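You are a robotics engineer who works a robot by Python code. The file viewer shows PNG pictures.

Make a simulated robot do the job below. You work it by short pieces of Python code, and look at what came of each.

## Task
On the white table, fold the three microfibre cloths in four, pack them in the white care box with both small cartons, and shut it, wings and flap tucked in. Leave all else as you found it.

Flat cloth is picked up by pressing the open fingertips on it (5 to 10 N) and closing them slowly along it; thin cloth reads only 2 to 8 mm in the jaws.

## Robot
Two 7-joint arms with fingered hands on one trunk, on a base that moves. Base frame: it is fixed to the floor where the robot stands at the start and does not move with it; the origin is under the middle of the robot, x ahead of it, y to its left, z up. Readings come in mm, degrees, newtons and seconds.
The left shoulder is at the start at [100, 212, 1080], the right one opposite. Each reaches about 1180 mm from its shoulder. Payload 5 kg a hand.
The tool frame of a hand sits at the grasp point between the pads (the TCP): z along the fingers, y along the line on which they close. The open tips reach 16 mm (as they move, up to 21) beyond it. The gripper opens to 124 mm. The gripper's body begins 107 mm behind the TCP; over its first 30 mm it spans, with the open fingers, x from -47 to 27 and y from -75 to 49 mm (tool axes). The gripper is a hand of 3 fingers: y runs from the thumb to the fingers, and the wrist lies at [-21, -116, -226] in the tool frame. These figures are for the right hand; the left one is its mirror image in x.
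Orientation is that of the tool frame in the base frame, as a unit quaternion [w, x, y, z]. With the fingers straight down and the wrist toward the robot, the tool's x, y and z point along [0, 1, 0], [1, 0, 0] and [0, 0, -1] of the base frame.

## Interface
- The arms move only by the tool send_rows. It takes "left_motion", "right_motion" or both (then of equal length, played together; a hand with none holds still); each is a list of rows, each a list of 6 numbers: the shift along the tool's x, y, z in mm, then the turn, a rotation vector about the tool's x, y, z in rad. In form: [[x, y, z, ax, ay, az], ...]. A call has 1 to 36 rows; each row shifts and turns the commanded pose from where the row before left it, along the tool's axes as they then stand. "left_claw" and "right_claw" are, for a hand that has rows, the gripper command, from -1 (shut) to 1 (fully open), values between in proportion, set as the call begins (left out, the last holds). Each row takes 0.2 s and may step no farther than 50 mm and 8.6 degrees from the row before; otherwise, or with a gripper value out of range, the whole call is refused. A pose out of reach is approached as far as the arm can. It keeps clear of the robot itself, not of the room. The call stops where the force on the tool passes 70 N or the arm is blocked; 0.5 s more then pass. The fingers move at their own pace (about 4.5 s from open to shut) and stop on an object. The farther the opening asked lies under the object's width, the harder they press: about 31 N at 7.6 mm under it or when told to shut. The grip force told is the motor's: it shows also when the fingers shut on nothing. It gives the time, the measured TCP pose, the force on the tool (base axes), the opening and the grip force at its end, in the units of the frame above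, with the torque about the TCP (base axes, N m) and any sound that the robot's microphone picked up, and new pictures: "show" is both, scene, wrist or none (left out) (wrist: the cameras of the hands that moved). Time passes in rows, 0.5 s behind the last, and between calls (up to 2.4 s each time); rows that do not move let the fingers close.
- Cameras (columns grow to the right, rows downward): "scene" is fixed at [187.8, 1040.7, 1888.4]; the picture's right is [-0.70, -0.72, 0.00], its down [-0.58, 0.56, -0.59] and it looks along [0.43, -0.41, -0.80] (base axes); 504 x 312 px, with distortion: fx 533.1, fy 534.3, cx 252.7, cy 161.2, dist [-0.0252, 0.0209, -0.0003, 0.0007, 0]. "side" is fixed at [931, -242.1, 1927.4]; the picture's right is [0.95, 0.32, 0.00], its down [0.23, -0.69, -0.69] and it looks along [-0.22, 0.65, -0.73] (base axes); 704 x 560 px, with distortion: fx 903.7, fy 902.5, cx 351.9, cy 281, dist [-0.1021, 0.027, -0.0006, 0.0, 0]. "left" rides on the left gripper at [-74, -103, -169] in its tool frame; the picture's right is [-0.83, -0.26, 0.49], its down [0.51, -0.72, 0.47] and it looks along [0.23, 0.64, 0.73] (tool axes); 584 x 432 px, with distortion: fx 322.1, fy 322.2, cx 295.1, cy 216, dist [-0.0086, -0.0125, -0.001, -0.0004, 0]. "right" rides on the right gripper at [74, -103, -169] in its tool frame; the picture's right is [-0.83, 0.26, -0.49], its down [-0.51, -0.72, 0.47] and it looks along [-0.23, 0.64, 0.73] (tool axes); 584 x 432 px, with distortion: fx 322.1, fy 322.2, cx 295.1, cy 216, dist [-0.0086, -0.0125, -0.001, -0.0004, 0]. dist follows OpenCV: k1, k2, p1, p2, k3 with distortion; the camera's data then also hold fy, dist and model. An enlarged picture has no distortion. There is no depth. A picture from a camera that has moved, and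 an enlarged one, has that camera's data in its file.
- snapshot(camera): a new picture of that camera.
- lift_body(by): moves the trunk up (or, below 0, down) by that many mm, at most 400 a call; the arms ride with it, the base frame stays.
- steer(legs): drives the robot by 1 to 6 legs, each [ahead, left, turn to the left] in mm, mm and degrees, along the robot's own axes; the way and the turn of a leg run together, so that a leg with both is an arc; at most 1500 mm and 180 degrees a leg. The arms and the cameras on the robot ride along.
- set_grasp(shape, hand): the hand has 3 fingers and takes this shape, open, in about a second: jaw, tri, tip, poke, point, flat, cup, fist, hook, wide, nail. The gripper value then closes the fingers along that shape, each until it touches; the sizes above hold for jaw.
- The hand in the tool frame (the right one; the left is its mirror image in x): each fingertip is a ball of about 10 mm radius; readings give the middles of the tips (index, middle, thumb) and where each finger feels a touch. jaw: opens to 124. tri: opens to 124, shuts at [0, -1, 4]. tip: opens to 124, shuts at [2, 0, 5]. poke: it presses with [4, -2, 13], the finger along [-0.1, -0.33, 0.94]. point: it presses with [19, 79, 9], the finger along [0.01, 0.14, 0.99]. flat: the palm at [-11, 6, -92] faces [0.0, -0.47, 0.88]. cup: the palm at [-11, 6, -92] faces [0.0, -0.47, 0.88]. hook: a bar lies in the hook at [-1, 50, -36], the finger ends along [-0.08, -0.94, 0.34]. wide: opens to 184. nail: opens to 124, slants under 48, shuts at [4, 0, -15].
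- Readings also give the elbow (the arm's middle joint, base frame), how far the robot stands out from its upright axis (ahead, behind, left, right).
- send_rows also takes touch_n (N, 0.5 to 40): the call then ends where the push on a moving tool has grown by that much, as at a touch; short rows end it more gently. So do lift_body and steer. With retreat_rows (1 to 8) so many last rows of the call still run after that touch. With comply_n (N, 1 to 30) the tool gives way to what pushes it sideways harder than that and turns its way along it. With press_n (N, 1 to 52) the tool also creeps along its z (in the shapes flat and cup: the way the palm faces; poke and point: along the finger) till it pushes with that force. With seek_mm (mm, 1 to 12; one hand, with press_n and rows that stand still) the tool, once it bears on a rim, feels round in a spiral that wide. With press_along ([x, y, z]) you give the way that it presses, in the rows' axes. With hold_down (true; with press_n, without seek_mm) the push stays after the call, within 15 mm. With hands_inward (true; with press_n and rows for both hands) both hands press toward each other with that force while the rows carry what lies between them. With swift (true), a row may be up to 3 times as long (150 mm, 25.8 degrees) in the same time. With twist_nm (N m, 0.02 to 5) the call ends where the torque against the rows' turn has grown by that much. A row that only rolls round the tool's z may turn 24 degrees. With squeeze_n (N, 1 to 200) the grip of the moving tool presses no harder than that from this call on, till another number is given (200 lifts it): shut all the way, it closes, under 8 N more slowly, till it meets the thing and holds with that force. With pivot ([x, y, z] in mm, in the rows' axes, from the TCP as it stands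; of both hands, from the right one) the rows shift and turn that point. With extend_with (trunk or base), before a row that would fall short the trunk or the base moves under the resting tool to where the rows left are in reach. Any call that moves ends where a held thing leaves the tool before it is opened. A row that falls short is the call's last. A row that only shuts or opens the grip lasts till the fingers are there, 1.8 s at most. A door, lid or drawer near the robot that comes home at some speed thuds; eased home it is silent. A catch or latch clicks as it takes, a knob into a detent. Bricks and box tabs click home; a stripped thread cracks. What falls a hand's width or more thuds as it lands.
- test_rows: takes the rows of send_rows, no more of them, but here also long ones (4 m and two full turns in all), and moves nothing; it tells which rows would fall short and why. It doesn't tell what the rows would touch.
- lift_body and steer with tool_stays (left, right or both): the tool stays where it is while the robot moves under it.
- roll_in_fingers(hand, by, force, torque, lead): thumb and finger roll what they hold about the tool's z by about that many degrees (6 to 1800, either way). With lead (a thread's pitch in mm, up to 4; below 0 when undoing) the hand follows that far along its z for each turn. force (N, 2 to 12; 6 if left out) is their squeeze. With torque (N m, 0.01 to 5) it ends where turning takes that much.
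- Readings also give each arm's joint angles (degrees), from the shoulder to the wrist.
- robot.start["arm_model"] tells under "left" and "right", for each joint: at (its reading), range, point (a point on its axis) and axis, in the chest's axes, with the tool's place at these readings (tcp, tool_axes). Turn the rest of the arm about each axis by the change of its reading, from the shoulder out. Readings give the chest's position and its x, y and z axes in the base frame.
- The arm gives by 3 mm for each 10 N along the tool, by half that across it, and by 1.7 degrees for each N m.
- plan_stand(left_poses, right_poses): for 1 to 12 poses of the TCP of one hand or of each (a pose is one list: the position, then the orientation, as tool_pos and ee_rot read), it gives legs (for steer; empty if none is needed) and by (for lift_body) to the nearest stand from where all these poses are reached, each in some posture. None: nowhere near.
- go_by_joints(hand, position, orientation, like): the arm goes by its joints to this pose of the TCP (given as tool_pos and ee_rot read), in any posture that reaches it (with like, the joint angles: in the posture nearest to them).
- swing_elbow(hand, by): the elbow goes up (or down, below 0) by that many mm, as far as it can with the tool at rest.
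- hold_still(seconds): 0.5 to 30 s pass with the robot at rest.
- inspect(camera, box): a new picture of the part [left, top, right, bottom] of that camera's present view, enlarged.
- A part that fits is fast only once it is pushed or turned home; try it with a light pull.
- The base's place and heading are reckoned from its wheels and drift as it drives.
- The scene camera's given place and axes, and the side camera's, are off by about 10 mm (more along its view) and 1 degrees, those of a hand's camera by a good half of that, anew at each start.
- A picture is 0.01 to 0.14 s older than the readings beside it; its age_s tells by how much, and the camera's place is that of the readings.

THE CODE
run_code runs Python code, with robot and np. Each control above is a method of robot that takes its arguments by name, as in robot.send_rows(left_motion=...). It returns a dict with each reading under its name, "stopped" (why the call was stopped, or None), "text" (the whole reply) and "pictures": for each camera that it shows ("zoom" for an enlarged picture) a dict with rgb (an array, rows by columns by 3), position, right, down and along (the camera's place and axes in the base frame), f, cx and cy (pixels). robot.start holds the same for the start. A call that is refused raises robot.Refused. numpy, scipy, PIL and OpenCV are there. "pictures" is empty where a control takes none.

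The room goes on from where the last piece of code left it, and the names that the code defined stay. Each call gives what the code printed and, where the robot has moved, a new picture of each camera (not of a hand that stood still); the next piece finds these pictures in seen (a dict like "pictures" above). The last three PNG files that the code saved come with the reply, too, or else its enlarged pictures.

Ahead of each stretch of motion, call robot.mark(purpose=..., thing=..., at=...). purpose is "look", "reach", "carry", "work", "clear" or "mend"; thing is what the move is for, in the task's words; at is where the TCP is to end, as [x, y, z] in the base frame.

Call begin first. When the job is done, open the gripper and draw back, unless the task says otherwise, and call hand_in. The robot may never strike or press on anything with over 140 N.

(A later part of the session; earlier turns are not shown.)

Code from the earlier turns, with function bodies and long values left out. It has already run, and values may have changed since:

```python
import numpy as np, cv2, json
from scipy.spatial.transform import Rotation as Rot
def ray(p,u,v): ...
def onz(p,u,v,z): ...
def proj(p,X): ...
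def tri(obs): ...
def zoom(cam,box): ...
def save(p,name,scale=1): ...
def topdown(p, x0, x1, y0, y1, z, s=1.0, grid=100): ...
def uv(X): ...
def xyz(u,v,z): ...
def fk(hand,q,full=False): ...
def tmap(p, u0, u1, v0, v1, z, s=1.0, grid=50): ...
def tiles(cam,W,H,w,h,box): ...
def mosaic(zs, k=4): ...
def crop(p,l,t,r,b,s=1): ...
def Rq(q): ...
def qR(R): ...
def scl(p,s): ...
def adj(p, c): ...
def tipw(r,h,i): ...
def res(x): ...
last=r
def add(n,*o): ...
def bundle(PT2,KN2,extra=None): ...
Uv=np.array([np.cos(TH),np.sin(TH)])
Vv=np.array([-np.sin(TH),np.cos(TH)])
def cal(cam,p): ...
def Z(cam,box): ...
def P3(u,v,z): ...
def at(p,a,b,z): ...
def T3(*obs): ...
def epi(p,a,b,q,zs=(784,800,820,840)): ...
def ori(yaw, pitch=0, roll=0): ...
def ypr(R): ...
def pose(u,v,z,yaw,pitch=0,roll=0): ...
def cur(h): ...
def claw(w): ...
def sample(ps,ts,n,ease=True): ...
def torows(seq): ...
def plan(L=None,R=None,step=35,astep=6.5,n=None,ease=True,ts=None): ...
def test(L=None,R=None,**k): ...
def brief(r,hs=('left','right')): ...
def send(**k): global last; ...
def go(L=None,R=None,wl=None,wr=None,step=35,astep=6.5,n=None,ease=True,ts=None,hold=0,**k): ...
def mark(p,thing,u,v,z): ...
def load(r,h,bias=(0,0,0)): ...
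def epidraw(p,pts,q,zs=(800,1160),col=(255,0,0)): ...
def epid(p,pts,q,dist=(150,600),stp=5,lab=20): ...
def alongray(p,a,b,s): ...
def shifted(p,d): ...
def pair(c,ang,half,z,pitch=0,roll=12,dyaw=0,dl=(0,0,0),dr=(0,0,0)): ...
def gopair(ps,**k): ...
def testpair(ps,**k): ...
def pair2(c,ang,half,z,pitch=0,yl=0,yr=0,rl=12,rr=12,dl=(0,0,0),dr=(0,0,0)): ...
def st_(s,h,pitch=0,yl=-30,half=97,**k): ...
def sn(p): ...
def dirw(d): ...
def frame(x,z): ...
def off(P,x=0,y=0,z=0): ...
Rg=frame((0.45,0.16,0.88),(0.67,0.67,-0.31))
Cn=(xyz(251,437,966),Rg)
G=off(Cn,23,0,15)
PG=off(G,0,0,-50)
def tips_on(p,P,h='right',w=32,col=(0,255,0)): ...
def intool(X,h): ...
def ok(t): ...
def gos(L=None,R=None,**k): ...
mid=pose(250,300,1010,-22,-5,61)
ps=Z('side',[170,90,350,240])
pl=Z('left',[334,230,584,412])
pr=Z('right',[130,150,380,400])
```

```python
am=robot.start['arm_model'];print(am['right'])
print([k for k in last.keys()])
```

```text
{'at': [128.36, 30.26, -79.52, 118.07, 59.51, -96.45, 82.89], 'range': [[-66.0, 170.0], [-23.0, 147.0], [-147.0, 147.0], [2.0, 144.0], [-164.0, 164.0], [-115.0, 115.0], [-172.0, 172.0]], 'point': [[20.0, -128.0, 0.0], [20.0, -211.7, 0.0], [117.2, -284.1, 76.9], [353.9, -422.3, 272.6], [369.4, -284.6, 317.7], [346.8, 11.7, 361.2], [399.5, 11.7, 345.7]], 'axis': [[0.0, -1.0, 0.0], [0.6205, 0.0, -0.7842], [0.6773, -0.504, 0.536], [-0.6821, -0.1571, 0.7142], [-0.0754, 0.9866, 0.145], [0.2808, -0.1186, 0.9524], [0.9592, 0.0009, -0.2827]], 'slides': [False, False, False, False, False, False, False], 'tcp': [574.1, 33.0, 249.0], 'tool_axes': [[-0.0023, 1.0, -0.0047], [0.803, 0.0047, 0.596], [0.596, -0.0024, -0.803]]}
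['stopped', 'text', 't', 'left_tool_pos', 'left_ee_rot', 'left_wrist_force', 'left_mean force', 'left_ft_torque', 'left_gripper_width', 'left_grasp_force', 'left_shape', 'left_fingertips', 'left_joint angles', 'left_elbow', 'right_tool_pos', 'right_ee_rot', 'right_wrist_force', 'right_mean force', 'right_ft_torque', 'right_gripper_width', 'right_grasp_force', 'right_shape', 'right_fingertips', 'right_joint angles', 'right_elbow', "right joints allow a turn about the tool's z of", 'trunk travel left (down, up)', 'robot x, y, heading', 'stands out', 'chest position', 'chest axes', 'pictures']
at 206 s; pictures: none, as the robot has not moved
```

```python
from scipy.optimize import least_squares
def fk(h,q,r=None):
    r=r or last;m=am[h]
    C=np.array(r['chest axes']).T;c=np.array(r['chest position'])
    Rm=np.eye(3);t=np.zeros(3);pts=[]
    for i in range(7):
        a=np.array(m['axis'][i]);a=a/np.linalg.norm(a);p=np.array(m['point'][i])
        pts.append(c+C@(Rm@p+t))
        Ri=Rot.from_rotvec(a*np.radians(q[i]-m['at'][i])).as_matrix()
        t=Rm@(p-Ri@p)+t;Rm=Rm@Ri
    return c+C@(Rm@np.array(m['tcp'])+t),C@Rm@np.array(m['tool_axes']).T,np.array(pts)
for h in('left','right'):
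    P,R,pts=fk(h,last[h+'_joint angles']);print(uv(P),uv(last[h+'_tool_pos']),ypr(R),uv(pts[3]),uv(last[h+'_elbow']))
def ik(h,P,q0,ez=None,wq=0.02):
    m=am[h];lo,hi=np.array(m['range']).T
    def f(q):
        p,R,pts=fk(h,q)
        e=np.r_[p-P[0],Rot.from_matrix(R.T@P[1]).as_rotvec()*300,(q-q0)*wq]
        return e if ez is None else np.r_[e,(pts[3][2]-ez)*0.1]
    s=least_squares(f,np.clip(q0,lo+.01,hi-.01),bounds=(lo,hi));p,R,pts=fk(h,s.x)
    return s.x,np.linalg.norm(f(s.x)[:6]),uv(pts[3])
def scan(h,P,zs=(850,900,950,1000,1050,1100,1150,1200),q0=None):
    q=np.array(last[h+'_joint angles'] if q0 is None else q0,float)
    for z in zs:
        q1,e,el=ik(h,P,q,z);print(z,np.round(q1).astype(int).tolist(),round(e,1),el.round(0))
scan('right',PG);print();scan('right',G)
```

```text
[ 347.6  469.8 1136.4] [ 347.1  470.2 1135.6] [-60.1   0.3  -0.2] [ -64.3  668.5 1138.1] [ -65.4  669.6 1138.1]
[ 240.6  416.8 1000.9] [ 240.5  417.  1001.4] [-48.9 -11.1  63.6] [106.7 -16.  872.9] [106.4 -16.  873.1]
850 [69, -8, -66, 112, -29, -113, 141] 0.0 [ 76.  -7. 850.]
900 [74, -6, -70, 112, -23, -115, 146] 0.7 [108. -16. 874.]
950 [75, -6, -70, 112, -22, -115, 147] 1.9 [112. -18. 877.]
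1000 [75, -6, -71, 112, -21, -115, 148] 3.4 [117. -21. 881.]
1050 [76, -5, -71, 112, -20, -115, 149] 5.1 [123. -23. 886.]
1100 [78, -4, -72, 112, -19, -115, 151] 7.3 [131. -27. 893.]
1150 [81, -3, -75, 113, -14, -115, 155] 11.9 [152. -35. 913.]
1200 [96, 0, -85, 113, 4, -115, 172] 18.6 [ 218.  -50. 1013.]

850 [69, -10, -65, 105, -29, -107, 142] 0.0 [ 68.   7. 850.]
900 [78, -6, -72, 105, -18, -111, 153] 0.0 [131. -11. 900.]
950 [87, -4, -79, 105, -8, -113, 162] 0.0 [173. -19. 950.]
1000 [94, -3, -85, 105, 1, -113, 171] 0.0 [203. -22. 999.]
1050 [95, -3, -85, 105, 3, -113, 172] 0.7 [ 207.  -22. 1007.]
1100 [95, -3, -85, 105, 3, -113, 172] 1.4 [ 207.  -22. 1008.]
1150 [95, -3, -85, 105, 3, -113, 172] 2.2 [ 208.  -22. 1010.]
1200 [96, -3, -86, 105, 3, -113, 172] 2.9 [ 208.  -22. 1011.]
at 206 s; pictures: none, as the robot has not moved
```

```python
q1,e,el=ik('right',G,np.array(last['right_joint angles']));print(q1.round(0),el)
for s in (340,345,350): print(s,intool(alongray(pl,328,178-10,s),'right'),alongray(pl,328,178,s))
print('edge',T3((ps,352,200),(pr,215,245)))
X,e=T3((pl,235,182),(ps,350,203));print(X,e,intool(X,'right'))
X,e=T3((pl,243,274),(ps,385,263));print(X,e,intool(X,'right'))
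im=epid(pl,[(328,178),(235,182),(243,274)],pr,(250,420),5,20);save(im,'a.png')
```

```text
[  74.   -8.  -69.  105.  -23. -109.  148.] [104.8  -4.1 876.8]
340 [-17.6   1.   27.2] [250.4 434.8 972.9]
345 [-21.9   3.1  28.5] [250.6 433.5 968. ]
350 [-26.3   5.2  29.9] [250.8 432.2 963.2]
edge (array([ 275.6,  454.7, 1013.2]), [11.5, 11.5])
[ 275.2  446.6 1005.1] [4.4, 4.4] [23.6 -0.3 39.2]
[284.1 471.2 950.1] [0.9, 0.9] [-16.7  -2.1  84.8]
at 206 s; pictures: a.png
```

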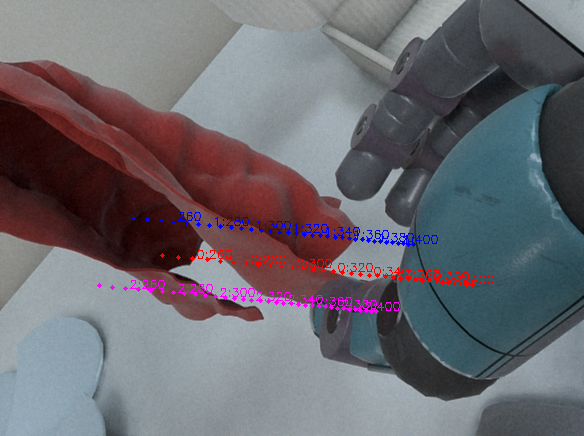

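```python
G2=off(cur('right'),0,0,49)
r=gos(R=[G2],step=14,hold=1)
ps=Z('side',[170,90,350,240]); save(ps,'a.png')
pl=Z('left',[334,230,584,412]); save(pl,'b.png')
pr=Z('right',[130,150,380,400]); save(pr,'c.png')
```

```text
5 rows: every row is in reach
right fingertips at the last pose, as now bent (base frame): [[435.0, 812.0, 980.0], [428.0, 803.0, 959.0], [386.0, 829.0, 984.0]]
t 207.6 stopped None
right uvz [269.8 449.5 979.8] ypr [-49.  -11.1  63.7] F [0.7, 0.0, 1.0] w 33.3 g 0.0 elb [150. -15. 921.] q [82, -5, -75, 105, -14, -112, 157]
  > right joints allow a turn about the tool's z of: [50.0, -290.0]
at 208 s; pictures: scene, right, side, a.png, b.png, c.png
```

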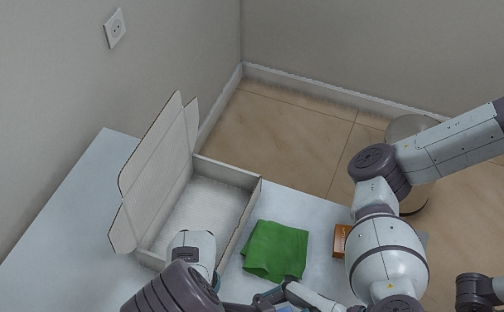

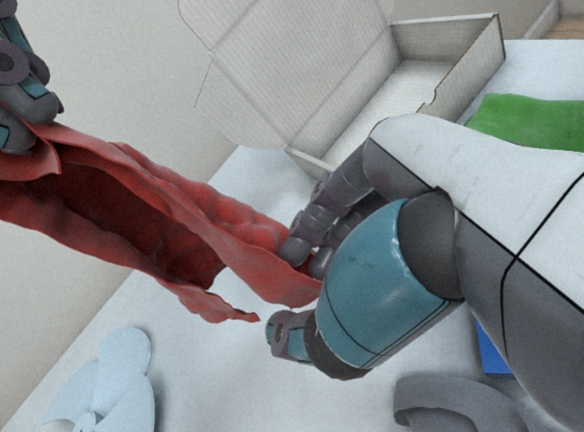

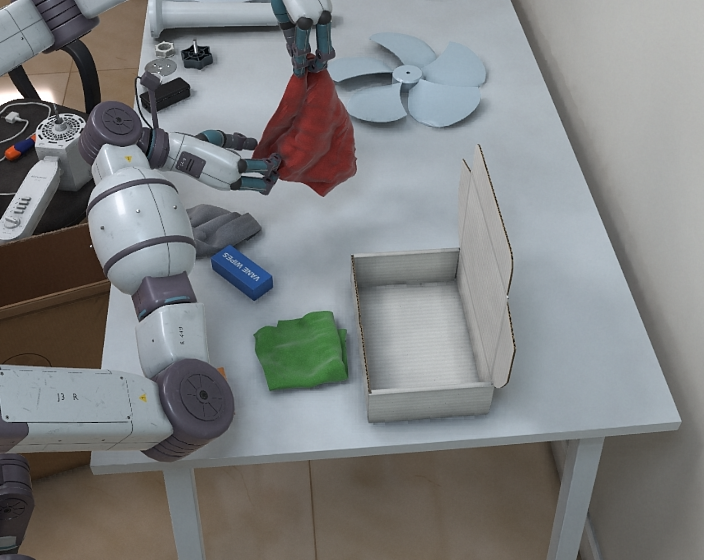

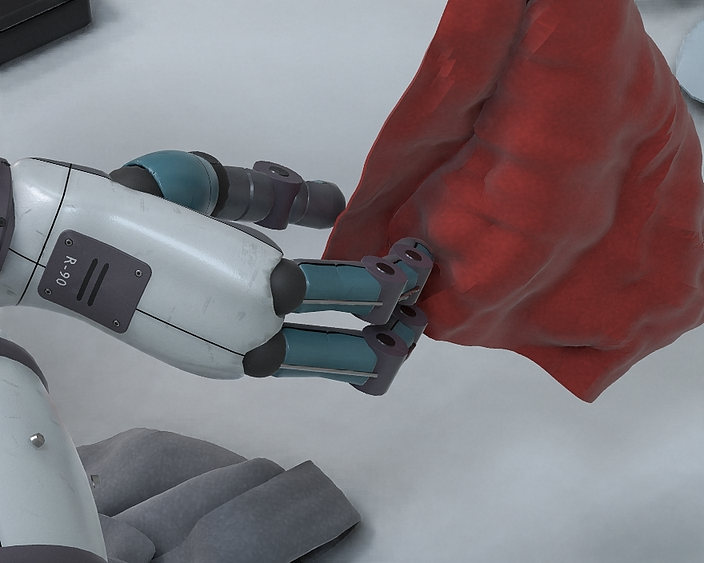

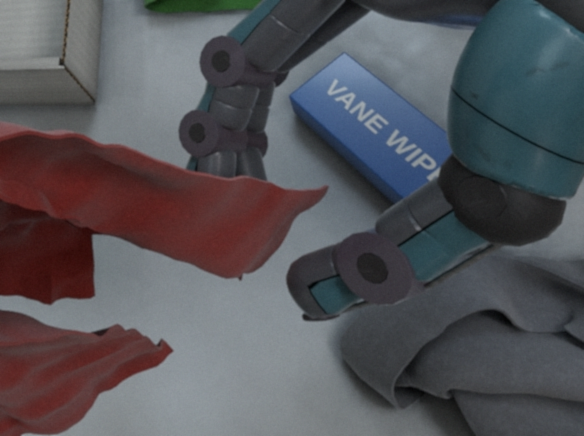

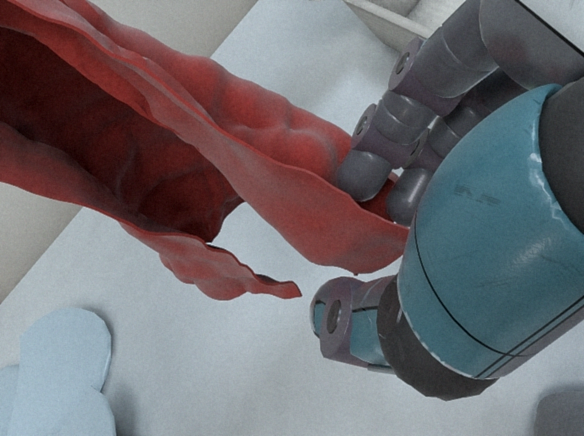

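```python
r=send(right_motion=[[0]*6]*5,right_claw=-1)
ps=Z('side',[170,90,350,240]); save(ps,'a.png')
pl=Z('left',[334,230,584,412]); save(pl,'b.png')
pr=Z('right',[130,150,380,400]); save(pr,'c.png')
```

```text
t 210.6 stopped None
right uvz [269.7 449.5 980. ] ypr [-48.8 -11.   63.6] F [0.6, 0.0, 1.2] w 0.0 g 31.1 elb [150. -15. 921.] q [82, -5, -75, 105, -14, -112, 156]
  > left_mean force: [-0.19, -0.26, -0.02]
  > right_mean force: [0.52, -0.02, 1.13]
  > right joints allow a turn about the tool's z of: [50.0, -290.0]
at 211 s; pictures: scene, right, side, a.png, b.png, c.png
```

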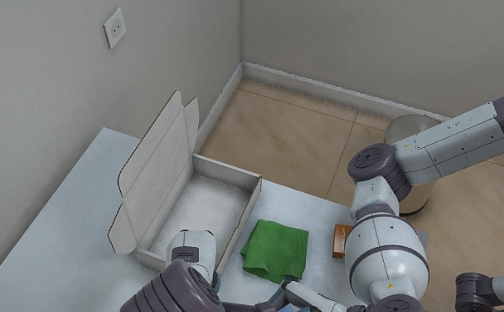

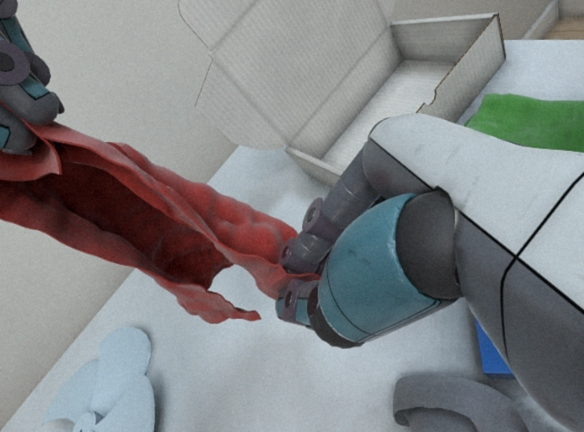

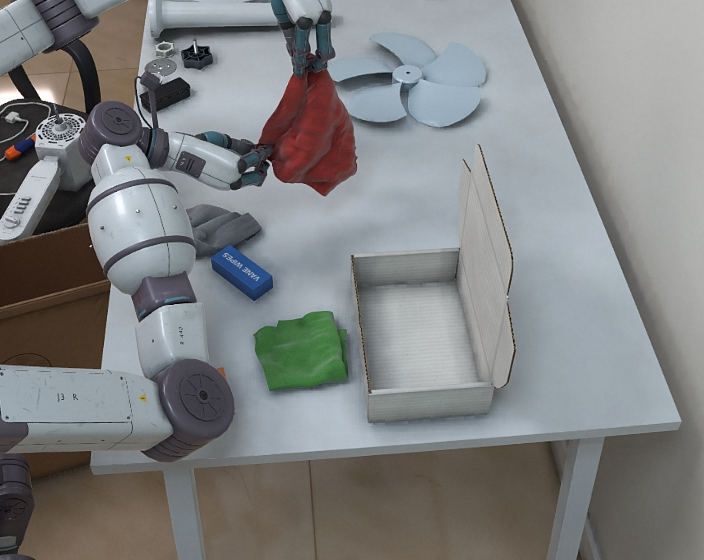

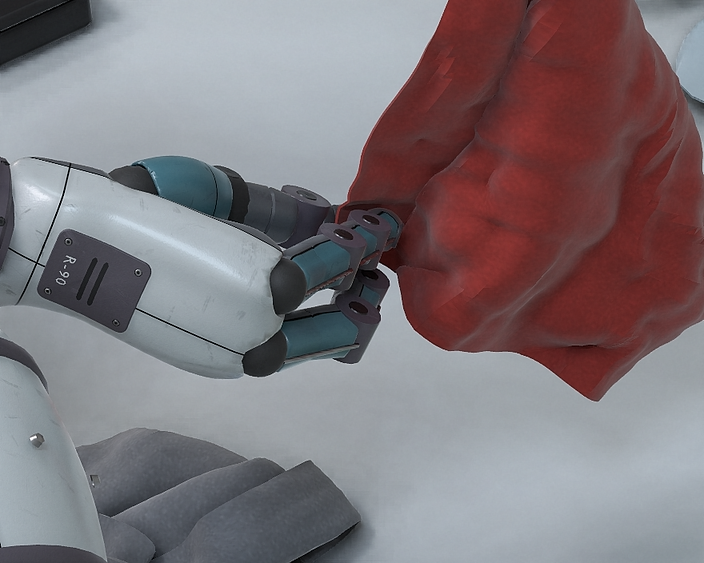

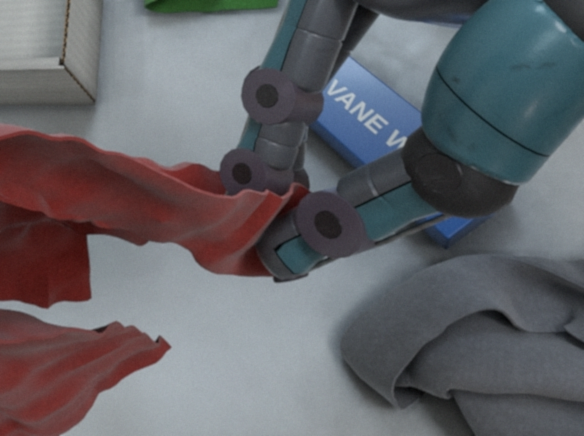

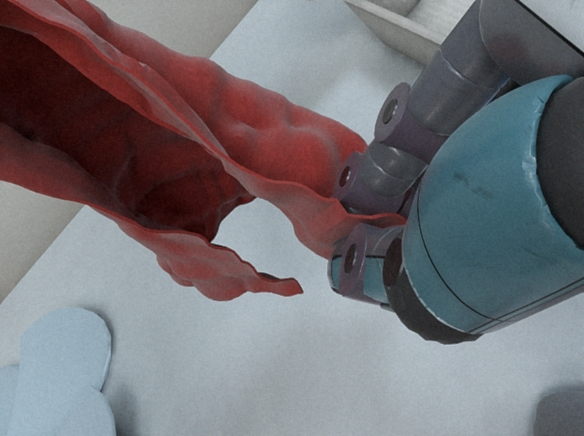

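```python
Rp=[pose(310,420,1045,-25,-5,52),pose(355,402,1115,5,0,35),pose(370,400,1135,18,0,25)]
Lp=[pose(350,545,1125,-55,0,-3),pose(345,560,1080,-45,0,-10),pose(340,525,1030,-35,0,-20)]
rows,seqs=plan(Lp,Rp,step=25,astep=6)
print([round(np.linalg.norm(a[0]-b[0])) for a,b in zip(seqs['left'],seqs['right'])])
mark('work','red cloth',370,400,1135)
r=gos(Lp,Rp,step=25,astep=6)
ps=Z('side',[200,30,450,280]); save(ps,'a.png')
```

```text
[175, 173, 169, 164, 159, 157, 156, 154, 150, 148, 149, 151, 155, 161, 164, 164, 164, 165, 166]
18 rows: every row is in reach
left fingertips at the last pose, as now bent (base frame): [[443.0, 902.0, 1028.0], [449.0, 924.0, 1021.0], [432.0, 915.0, 1026.0]]
right fingertips at the last pose, as now bent (base frame): [[517.0, 820.0, 1134.0], [528.0, 801.0, 1125.0], [513.0, 804.0, 1131.0]]
t 214.9 stopped None
left uvz [ 340.   524.7 1030.9] ypr [-35.    0.1 -20. ] F [2.1, -2.7, 3.6] w 0.0 g 30.6 elb [-120.  686. 1098.] q [91, 59, -44, 85, 105, -83, -18]
right uvz [ 370.1  400.  1133.3] ypr [17.9  0.1 25.2] F [-1.7, 2.0, -3.3] w 0.0 g 30.8 elb [ 268. -148. 1143.] q [110, 13, -63, 96, 54, -82, 77]
  > left joints allow a turn about the tool's z of: [70.0, -200.0]
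  > right joints allow a turn about the tool's z of: [120.0, -210.0]
at 216 s; pictures: scene, right, left, side, a.png
```

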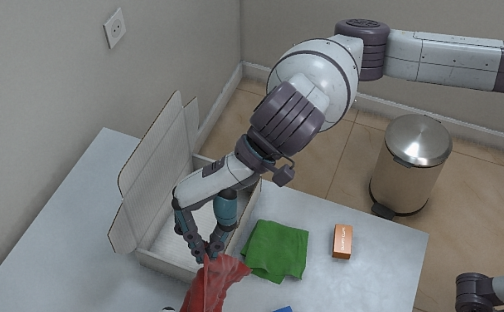

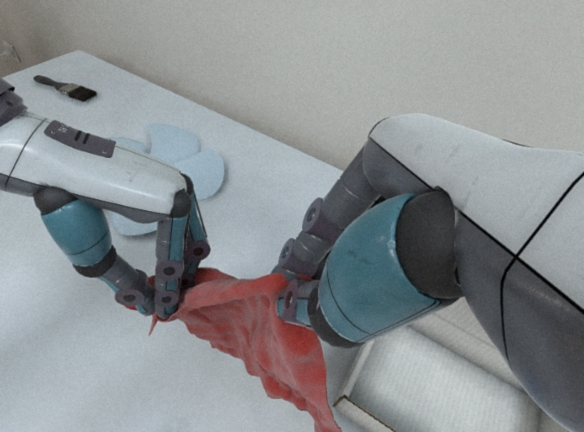

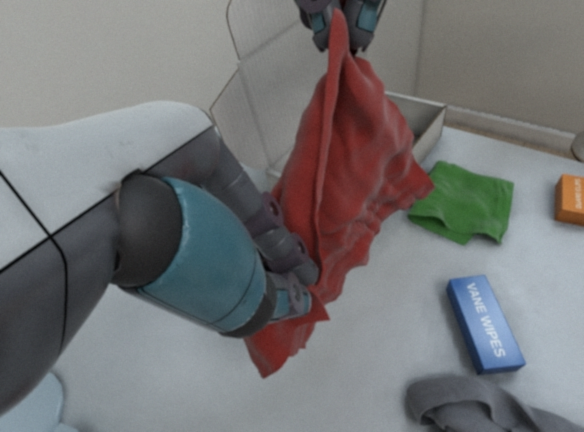

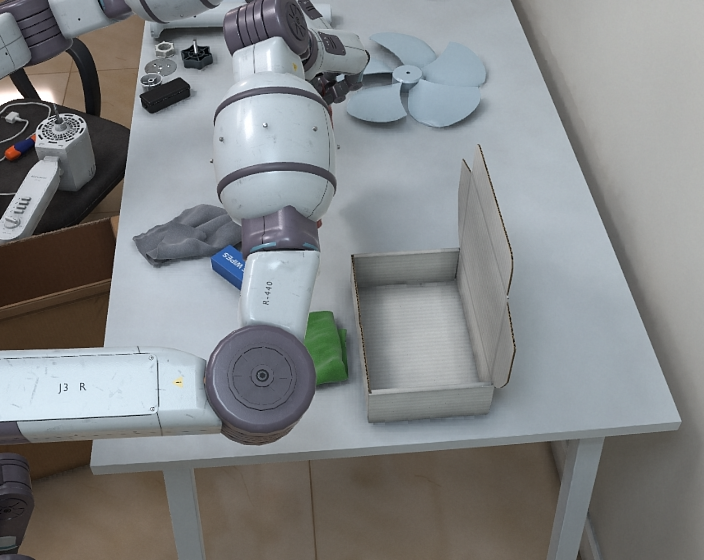

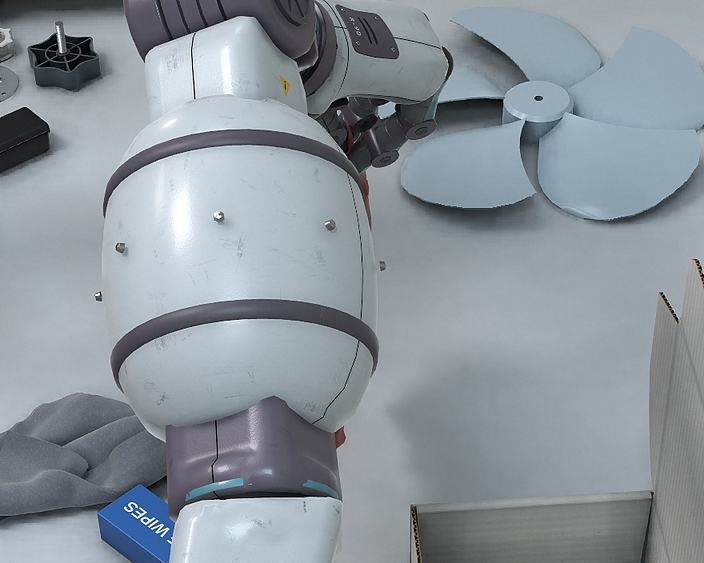

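```python
mark('reach','red cloth',320,590,965)
Lp=[pose(343,510,1018,-33,0,-22)]
Lq=[pose(330,560,1015,-20,0,-35),pose(315,610,975,5,0,-58)]
t=test(L=Lp+Lq)
if ok(t):
    r=go(L=Lp,wl=40,n=5,hold=2)
    r=go(L=Lq,step=25,hold=5)
pl=cal('left',robot.snapshot(camera='left')['pictures']['left']); save(pl,'b.png',1.6)
pr=cal('right',robot.snapshot(camera='right')['pictures']['right']); save(pr,'c.png',1.6)
```

```text
12 rows: every row is in reach
left fingertips at the last pose, as now bent (base frame): [[391.0, 974.0, 979.0], [386.0, 987.0, 959.0], [377.0, 974.0, 970.0]]
t 217.4 stopped None
left uvz [ 343.2  510.4 1016.9] ypr [-32.9  -0.2 -21.9] F [0.1, -0.9, 0.1] w 40.6 g 0.1 elb [-121.  686. 1094.] q [91, 59, -45, 86, 105, -80, -15]
  > left_mean force: [0.18, -0.75, 0.12]
  > right_mean force: [0.46, -0.28, 0.41]
  > left joints allow a turn about the tool's z of: [80.0, -190.0]
t 221.0 stopped None
left uvz [315.1 610.7 975. ] ypr [  4.8   0.1 -57.9] F [0.2, -1.9, -0.2] w 40.6 g 0.0 elb [-251.  712. 1080.] q [66, 71, -35, 83, 133, -56, -1]
  > left_mean force: [0.2, -1.74, -0.28]
  > right_mean force: [0.99, -0.36, 0.41]
  > left joints allow a turn about the tool's z of: [90.0, -150.0]
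at 222 s; pictures: scene, left, side, b.png, c.png
```

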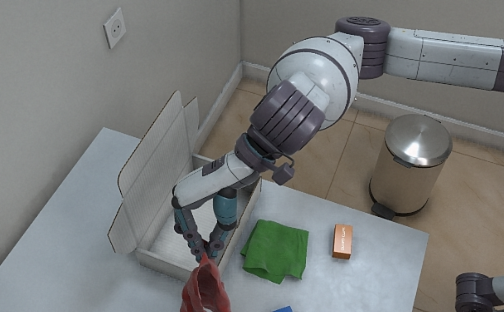

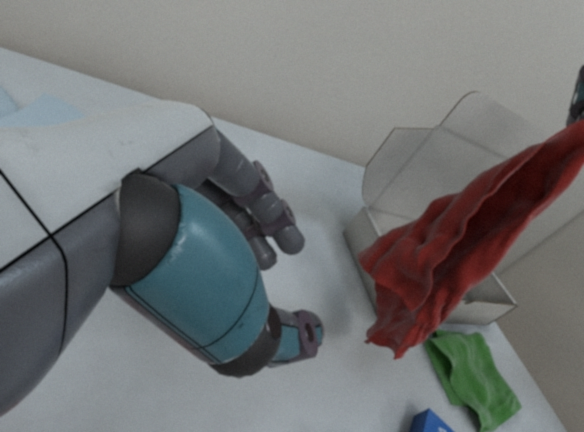

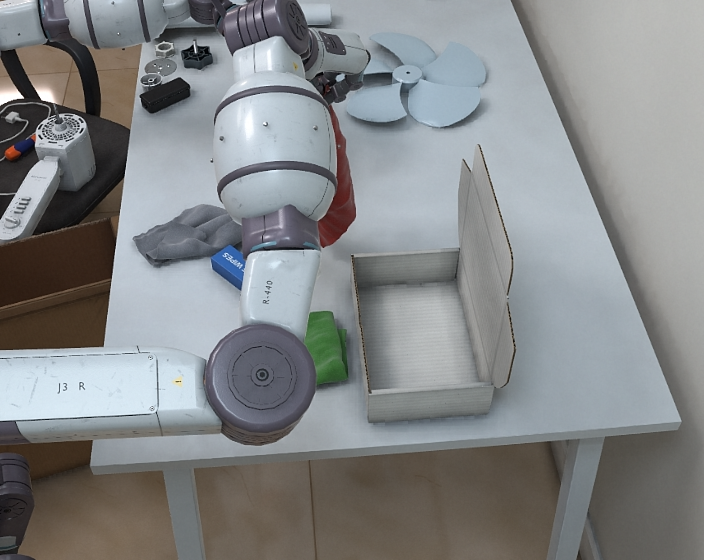

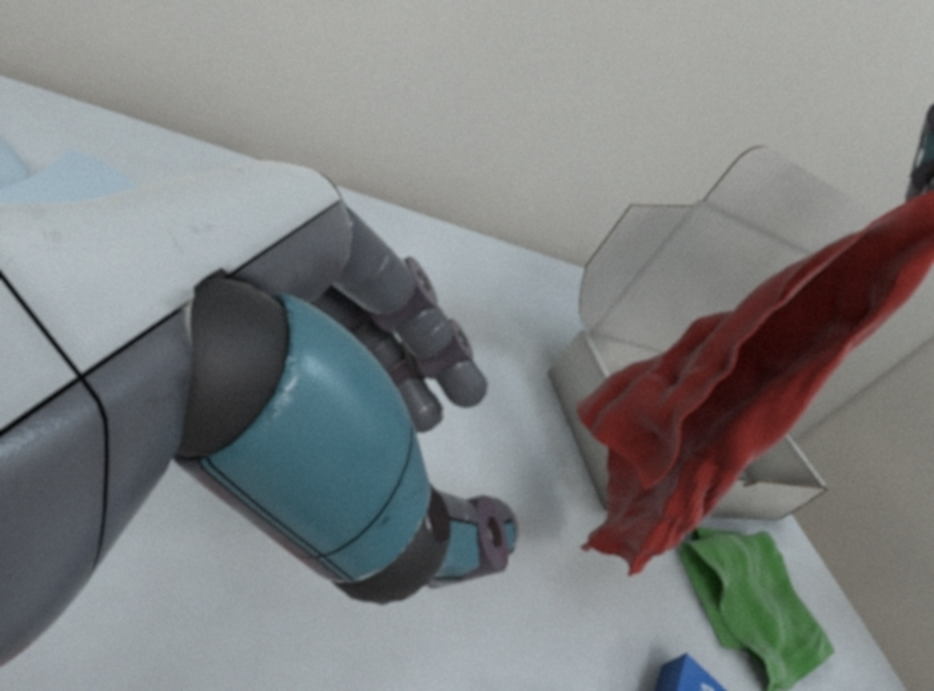

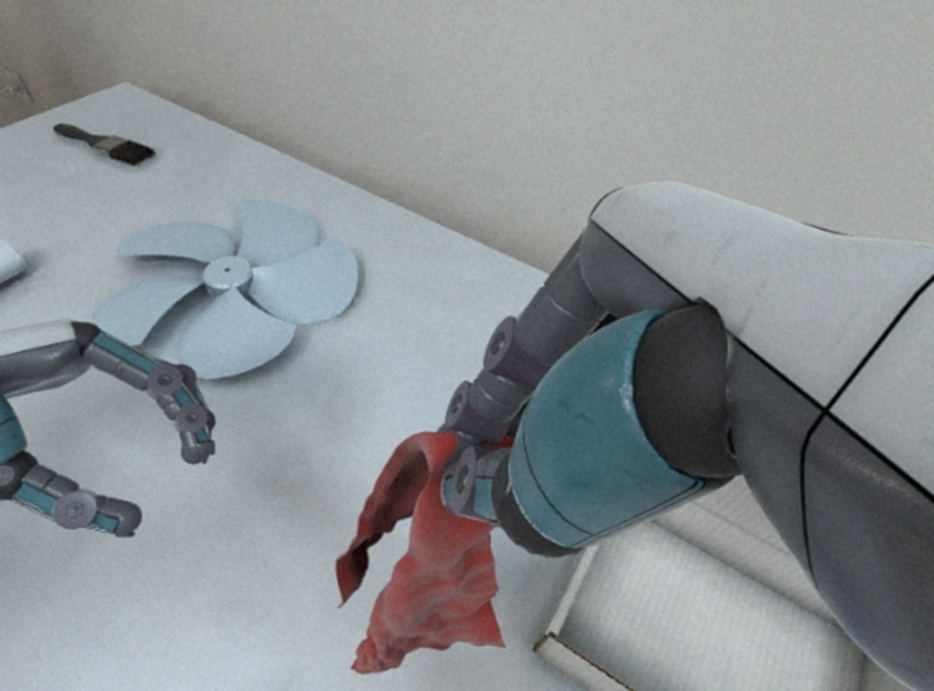

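```python
pl=Z('left',[330,160,570,380]); save(pl,'a.png')
pr=Z('right',[170,250,350,432]); save(pr,'b.png')
pc=Z('scene',[150,232,270,312]); save(pc,'c.png')
```

```text
at 222 s; pictures: a.png, b.png, c.png
```

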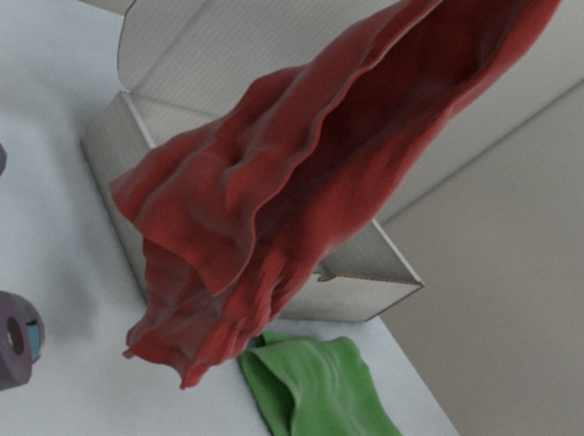

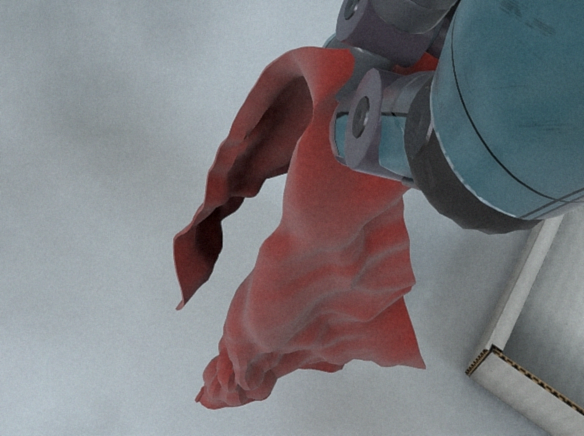

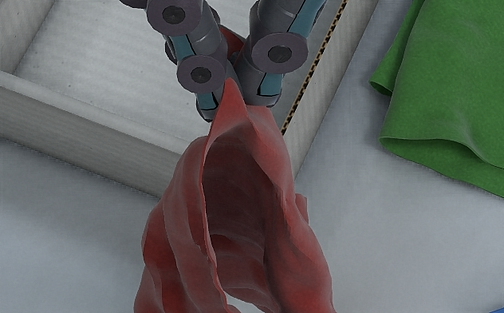

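```python
print(T3((pl,214,295),(pr,178,309)))
pts=[(214,295),(250,252),(256,212),(305,160),(170,250),(137,228),(112,190),(345,92)]
im=epid(pl,pts,scl(pr,1),(200,450),5,50);save(im,'a.png',1.6)
```

```text
(array([324.9, 460.8, 938. ]), [2.8, 2.8])
at 222 s; pictures: a.png
```

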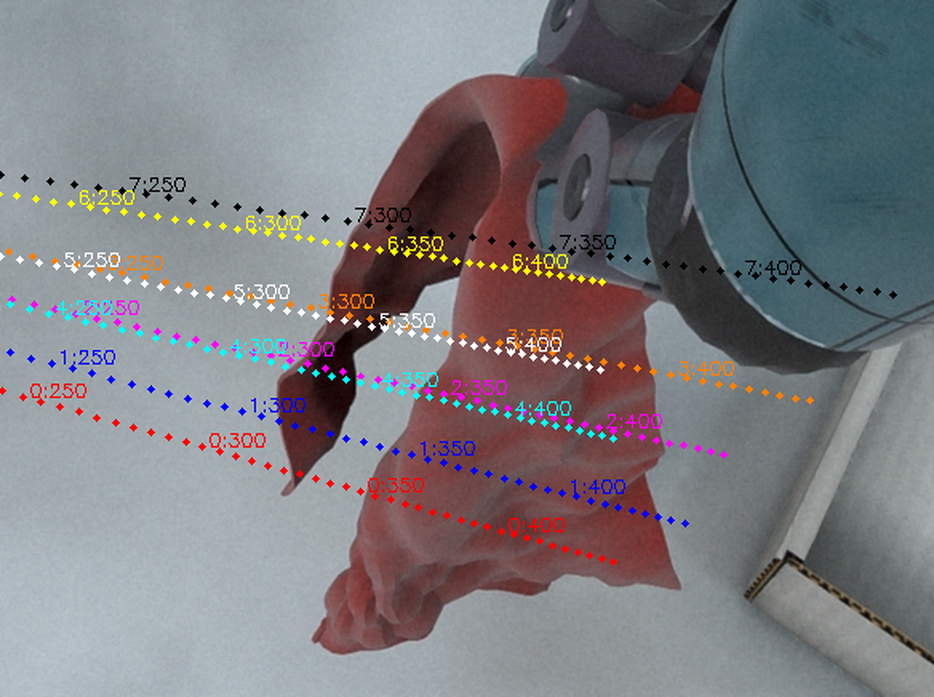

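```python
for nm,(a,b,s) in {'corner':(214,295,322),'side1':(250,252,310),'side2':(256,212,303),'side3':(305,160,302),'side4':(345,92,298),'low1':(170,250,338),'low2':(137,228,352),'low3':(112,190,375)}.items():
    print(nm,alongray(pl,a,b,s))
```

```text
corner [325.6 465.6 941.6]
side1 [331.2 464.9 969.3]
side2 [341.1 469.7 984.9]
side3 [ 349.5  461.2 1012.9]
side4 [ 360.8  461.1 1043.6]
low1 [356.3 468.7 931.4]
low2 [377.2 472.1 919.9]
low3 [409.9 469.8 911.6]
at 222 s; pictures: none, as the robot has not moved
```

```python
def rotz(d): return Rot.from_euler('z',d,degrees=True).as_matrix()
def frameL(up,z):  # left hand: tool -x is up along the side edge
    return frame(-np.array(up,float),z)
Rg=frameL((0.33,-0.02,0.94),(0.93,0.1,-0.36));Cn=(xyz(325,464,940),Rg)
P0=cur('right');dy=-60
P1=(xyz(370,420,1135),rotz(dy)@P0[1])
def carry(P,P0,P1): M=P1[1]@P0[1].T;return (P1[0]+M@(P[0]-P0[0]),M@P[1])
Cn1=carry(Cn,P0,P1);G=off(Cn1,-23,0,15);PG=off(G,0,0,-75)
print(uv(G[0]),ypr(G[1]),uv(PG[0]),ypr(P1[1]))
t=test([PG],[P1],astep=5)
scan('left',G,(900,1000,1100));scan('right',P1,(1000,1100,1200))
```

```text
[414.8 473.9 957. ] [ 35.    3.  -70.8] [373.2 531.2 981.6] [-42.2   0.1  25.4]
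16 rows: every row is in reach
left fingertips at the last pose, as now bent (base frame): [[491.0, 953.0, 989.0], [485.0, 958.0, 967.0], [456.0, 903.0, 979.0]]
right fingertips at the last pose, as now bent (base frame): [[519.0, 837.0, 1134.0], [509.0, 818.0, 1125.0], [502.0, 832.0, 1131.0]]
900 [45, 48, -11, 105, 67, -31, 61] 0.0 [-238.  617.  900.]
1000 [55, 62, -32, 105, 62, -16, 78] 0.1 [-241.  681.  999.]
1100 [77, 70, -63, 105, 21, -6, 130] 0.3 [-225.  711. 1088.]
1000 [121, -3, -76, 86, 45, -115, 135] 4.7 [ 249.  -19. 1222.]
1100 [121, -3, -77, 86, 46, -115, 135] 2.6 [ 249.  -18. 1226.]
1200 [122, -3, -77, 86, 47, -115, 136] 0.6 [ 248.  -18. 1231.]
at 222 s; pictures: scene, side
```

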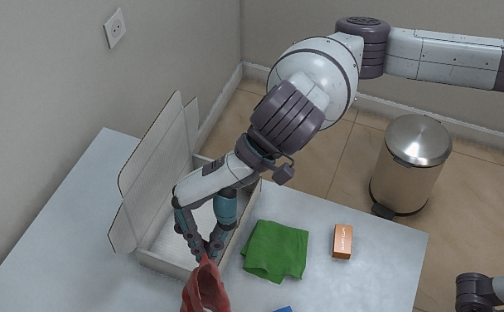

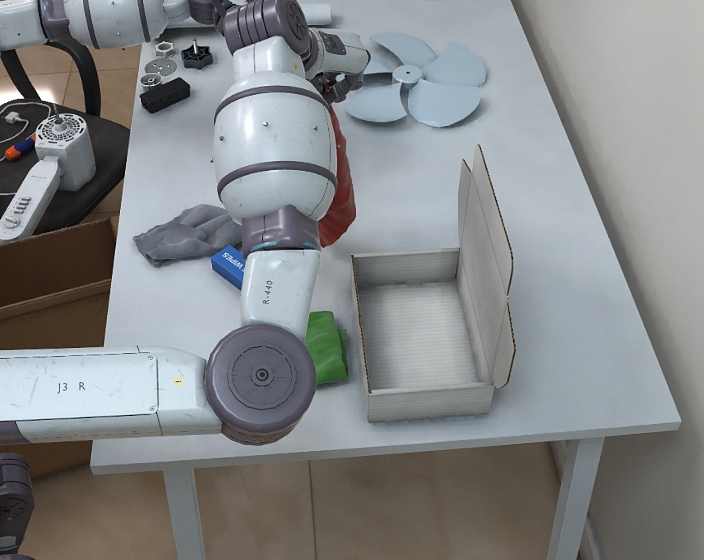

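```python
dy=-48
P1=(xyz(372,420,1135),rotz(dy)@P0[1])
Cn1=carry(Cn,P0,P1);G=off(Cn1,-23,0,15);PG=off(G,0,0,-70)
print(uv(G[0]),ypr(G[1]),uv(PG[0]),ypr(P1[1]))
mark('reach','red cloth',*uv(G[0]))
r=gos([PG],[P1],astep=4.5,step=20,wl=34,hold=5)
pl=Z('left',[220,130,500,380]); save(tips_on(pl,G,'left'),'a.png')
pr=Z('right',[130,230,350,432]); save(tips_on(pr,G,'left'),'b.png')
```

```text
[404.6 482.  957. ] [ 47.    3.  -70.8] [355.5 526.2 979.9] [-30.2   0.1  25.4]
14 rows: every row is in reach
left fingertips at the last pose, as now bent (base frame): [[472.0, 945.0, 987.0], [466.0, 948.0, 966.0], [448.0, 889.0, 978.0]]
right fingertips at the last pose, as now bent (base frame): [[519.0, 839.0, 1134.0], [513.0, 818.0, 1125.0], [504.0, 831.0, 1132.0]]
t 227.1 stopped None
left uvz [355.6 526.6 979.7] ypr [ 46.9   2.7 -71.1] F [-0.7, -1.2, 0.0] w 33.3 g 0.0 elb [-311.  624.  906.] q [33, 51, 1, 115, 47, -32, 84]
right uvz [ 371.5  420.2 1134.2] ypr [-29.9   0.1  25.4] F [0.2, -0.1, 0.3] w 0.0 g 31.0 elb [ 255.  -60. 1274.] q [128, 2, -84, 91, 54, -102, 131]
  > left_mean force: [-0.52, -1.21, 0.01]
  > right_mean force: [0.3, -0.07, 0.24]
  > left joints allow a turn about the tool's z of: [350.0, -120.0]
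  > right joints allow a turn about the tool's z of: [50.0, -110.0]
at 227 s; pictures: scene, right, left, side, a.png, b.png
```

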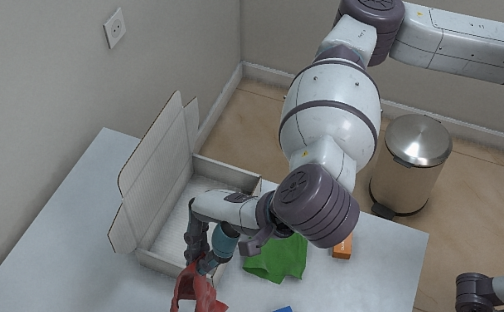

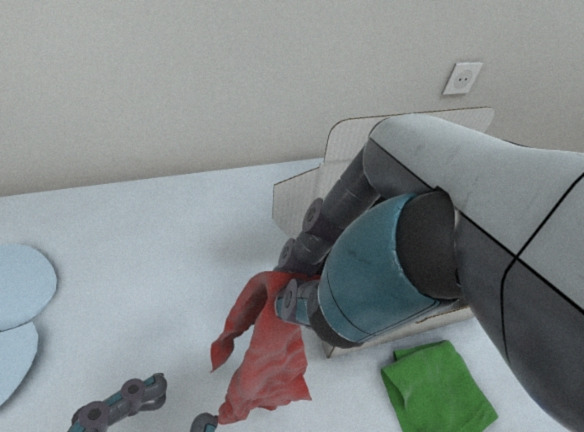

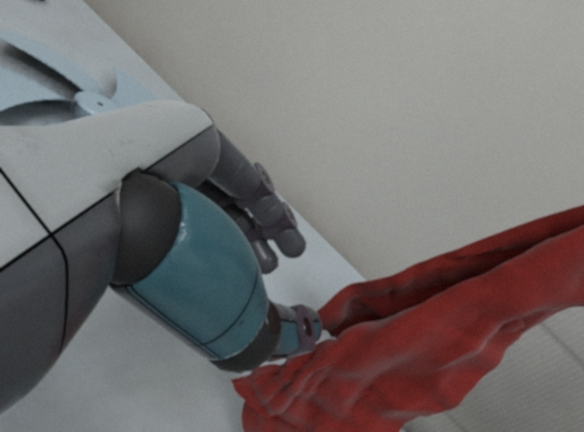

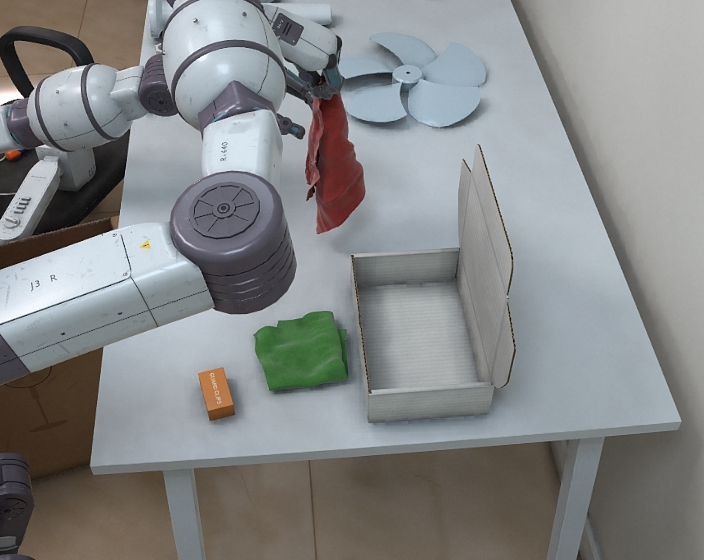

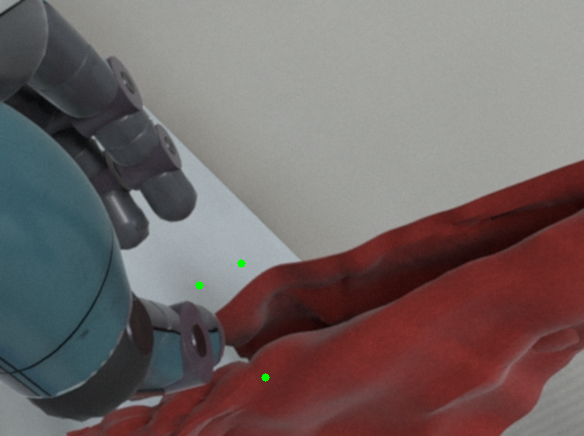

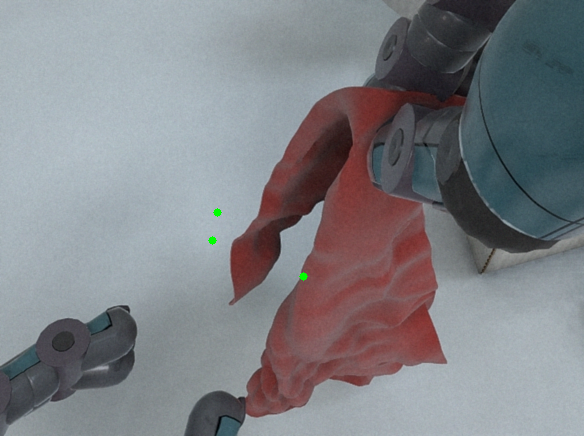

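```python
for nm,(a,b,z) in {'corner':(231,304,940),'side2':(232,243,983),'low2':(280,250,920)}.items():
    X=at(pr,a,b,z);print(nm,X,intool(X,'left'))
ps=Z('side',[270,80,400,240]); save(ps,'c.png')
im=epid(pr,[(247,413),(248,380),(266,345),(285,300),(312,250),(231,304),(232,243)],pl,(250,450),5,50);save(im,'a.png',1.5)
im=epid(pr,[(247,413),(248,380),(266,345),(285,300),(312,250),(231,304),(232,243)],ps,(250,450),5,50);save(im,'b.png',1.5)
```

```text
corner [389.4 496.4 940. ] [22.8 -0.9 55.8]
side2 [403.5 489.3 983. ] [-22.5   5.6  56.2]
low2 [416. 469. 920.] [29.3 -3.6 98.3]
at 227 s; pictures: c.png, a.png, b.png
```

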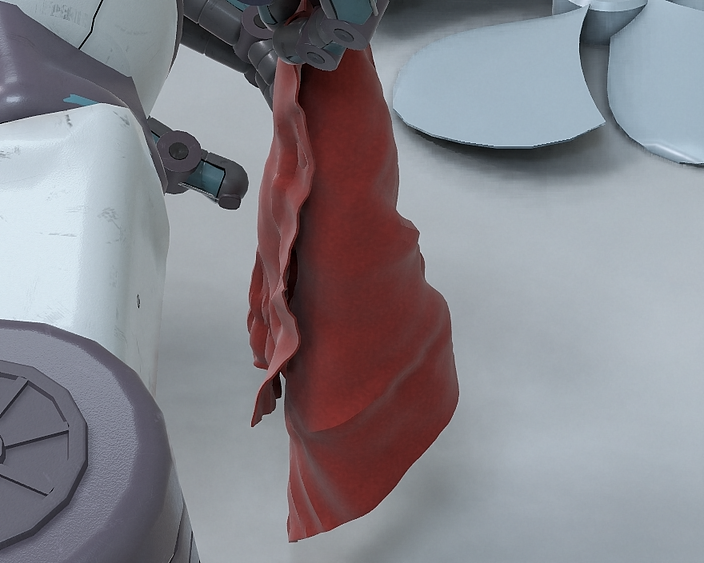

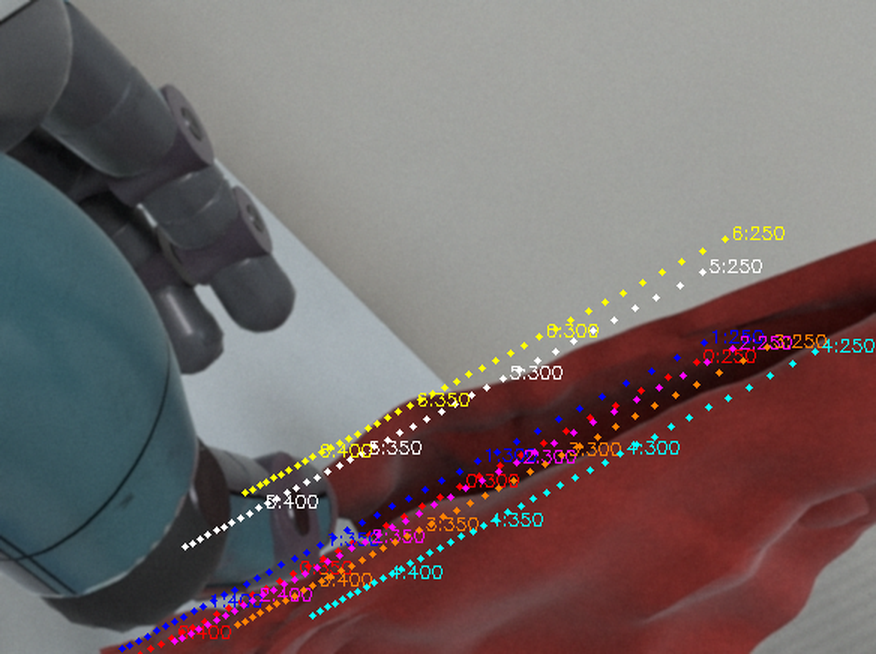

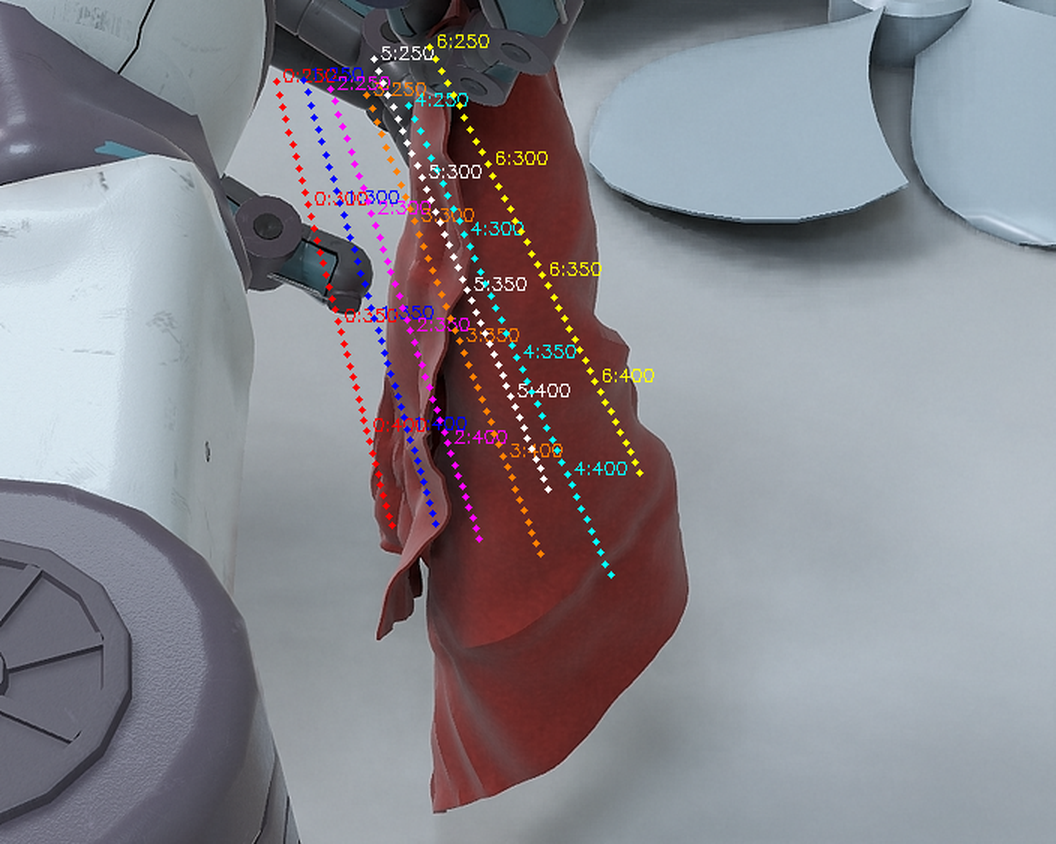

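```python
for a,b,s in [(312,250,300),(312,250,340),(285,300,350),(266,345,385),(248,380,410),(247,413,420)]: print(intool(alongray(pr,a,b,s),'left'))
c=cur('left')
r=gos(L=[off(c,0,6,25),off(c,0,6,70)],wl=27,step=13,hold=1)
pl=Z('left',[220,170,460,400]); save(pl,'a.png')
pr=Z('right',[150,250,330,432]); save(pr,'b.png')
```

```text
[-69.3 -35.7  43. ]
[-36.3 -30.   64.9]
[-15.6 -28.8  50.1]
[ 24.6 -26.5  48.9]
[ 54.2 -23.9  44.5]
[ 68.9 -30.3  37.9]
8 rows: every row is in reach
left fingertips at the last pose, as now bent (base frame): [[536.0, 927.0, 965.0], [529.0, 930.0, 943.0], [515.0, 877.0, 955.0]]
t 229.0 stopped None
left uvz [408.4 486.  957.6] ypr [ 46.9   2.7 -71.1] F [-0.3, -1.4, -0.1] w 26.1 g 0.0 elb [-252.  587.  866.] q [41, 43, -6, 111, 40, -35, 84]
  > left joints allow a turn about the tool's z of: [350.0, -130.0]
at 230 s; pictures: scene, left, side, a.png, b.png
```

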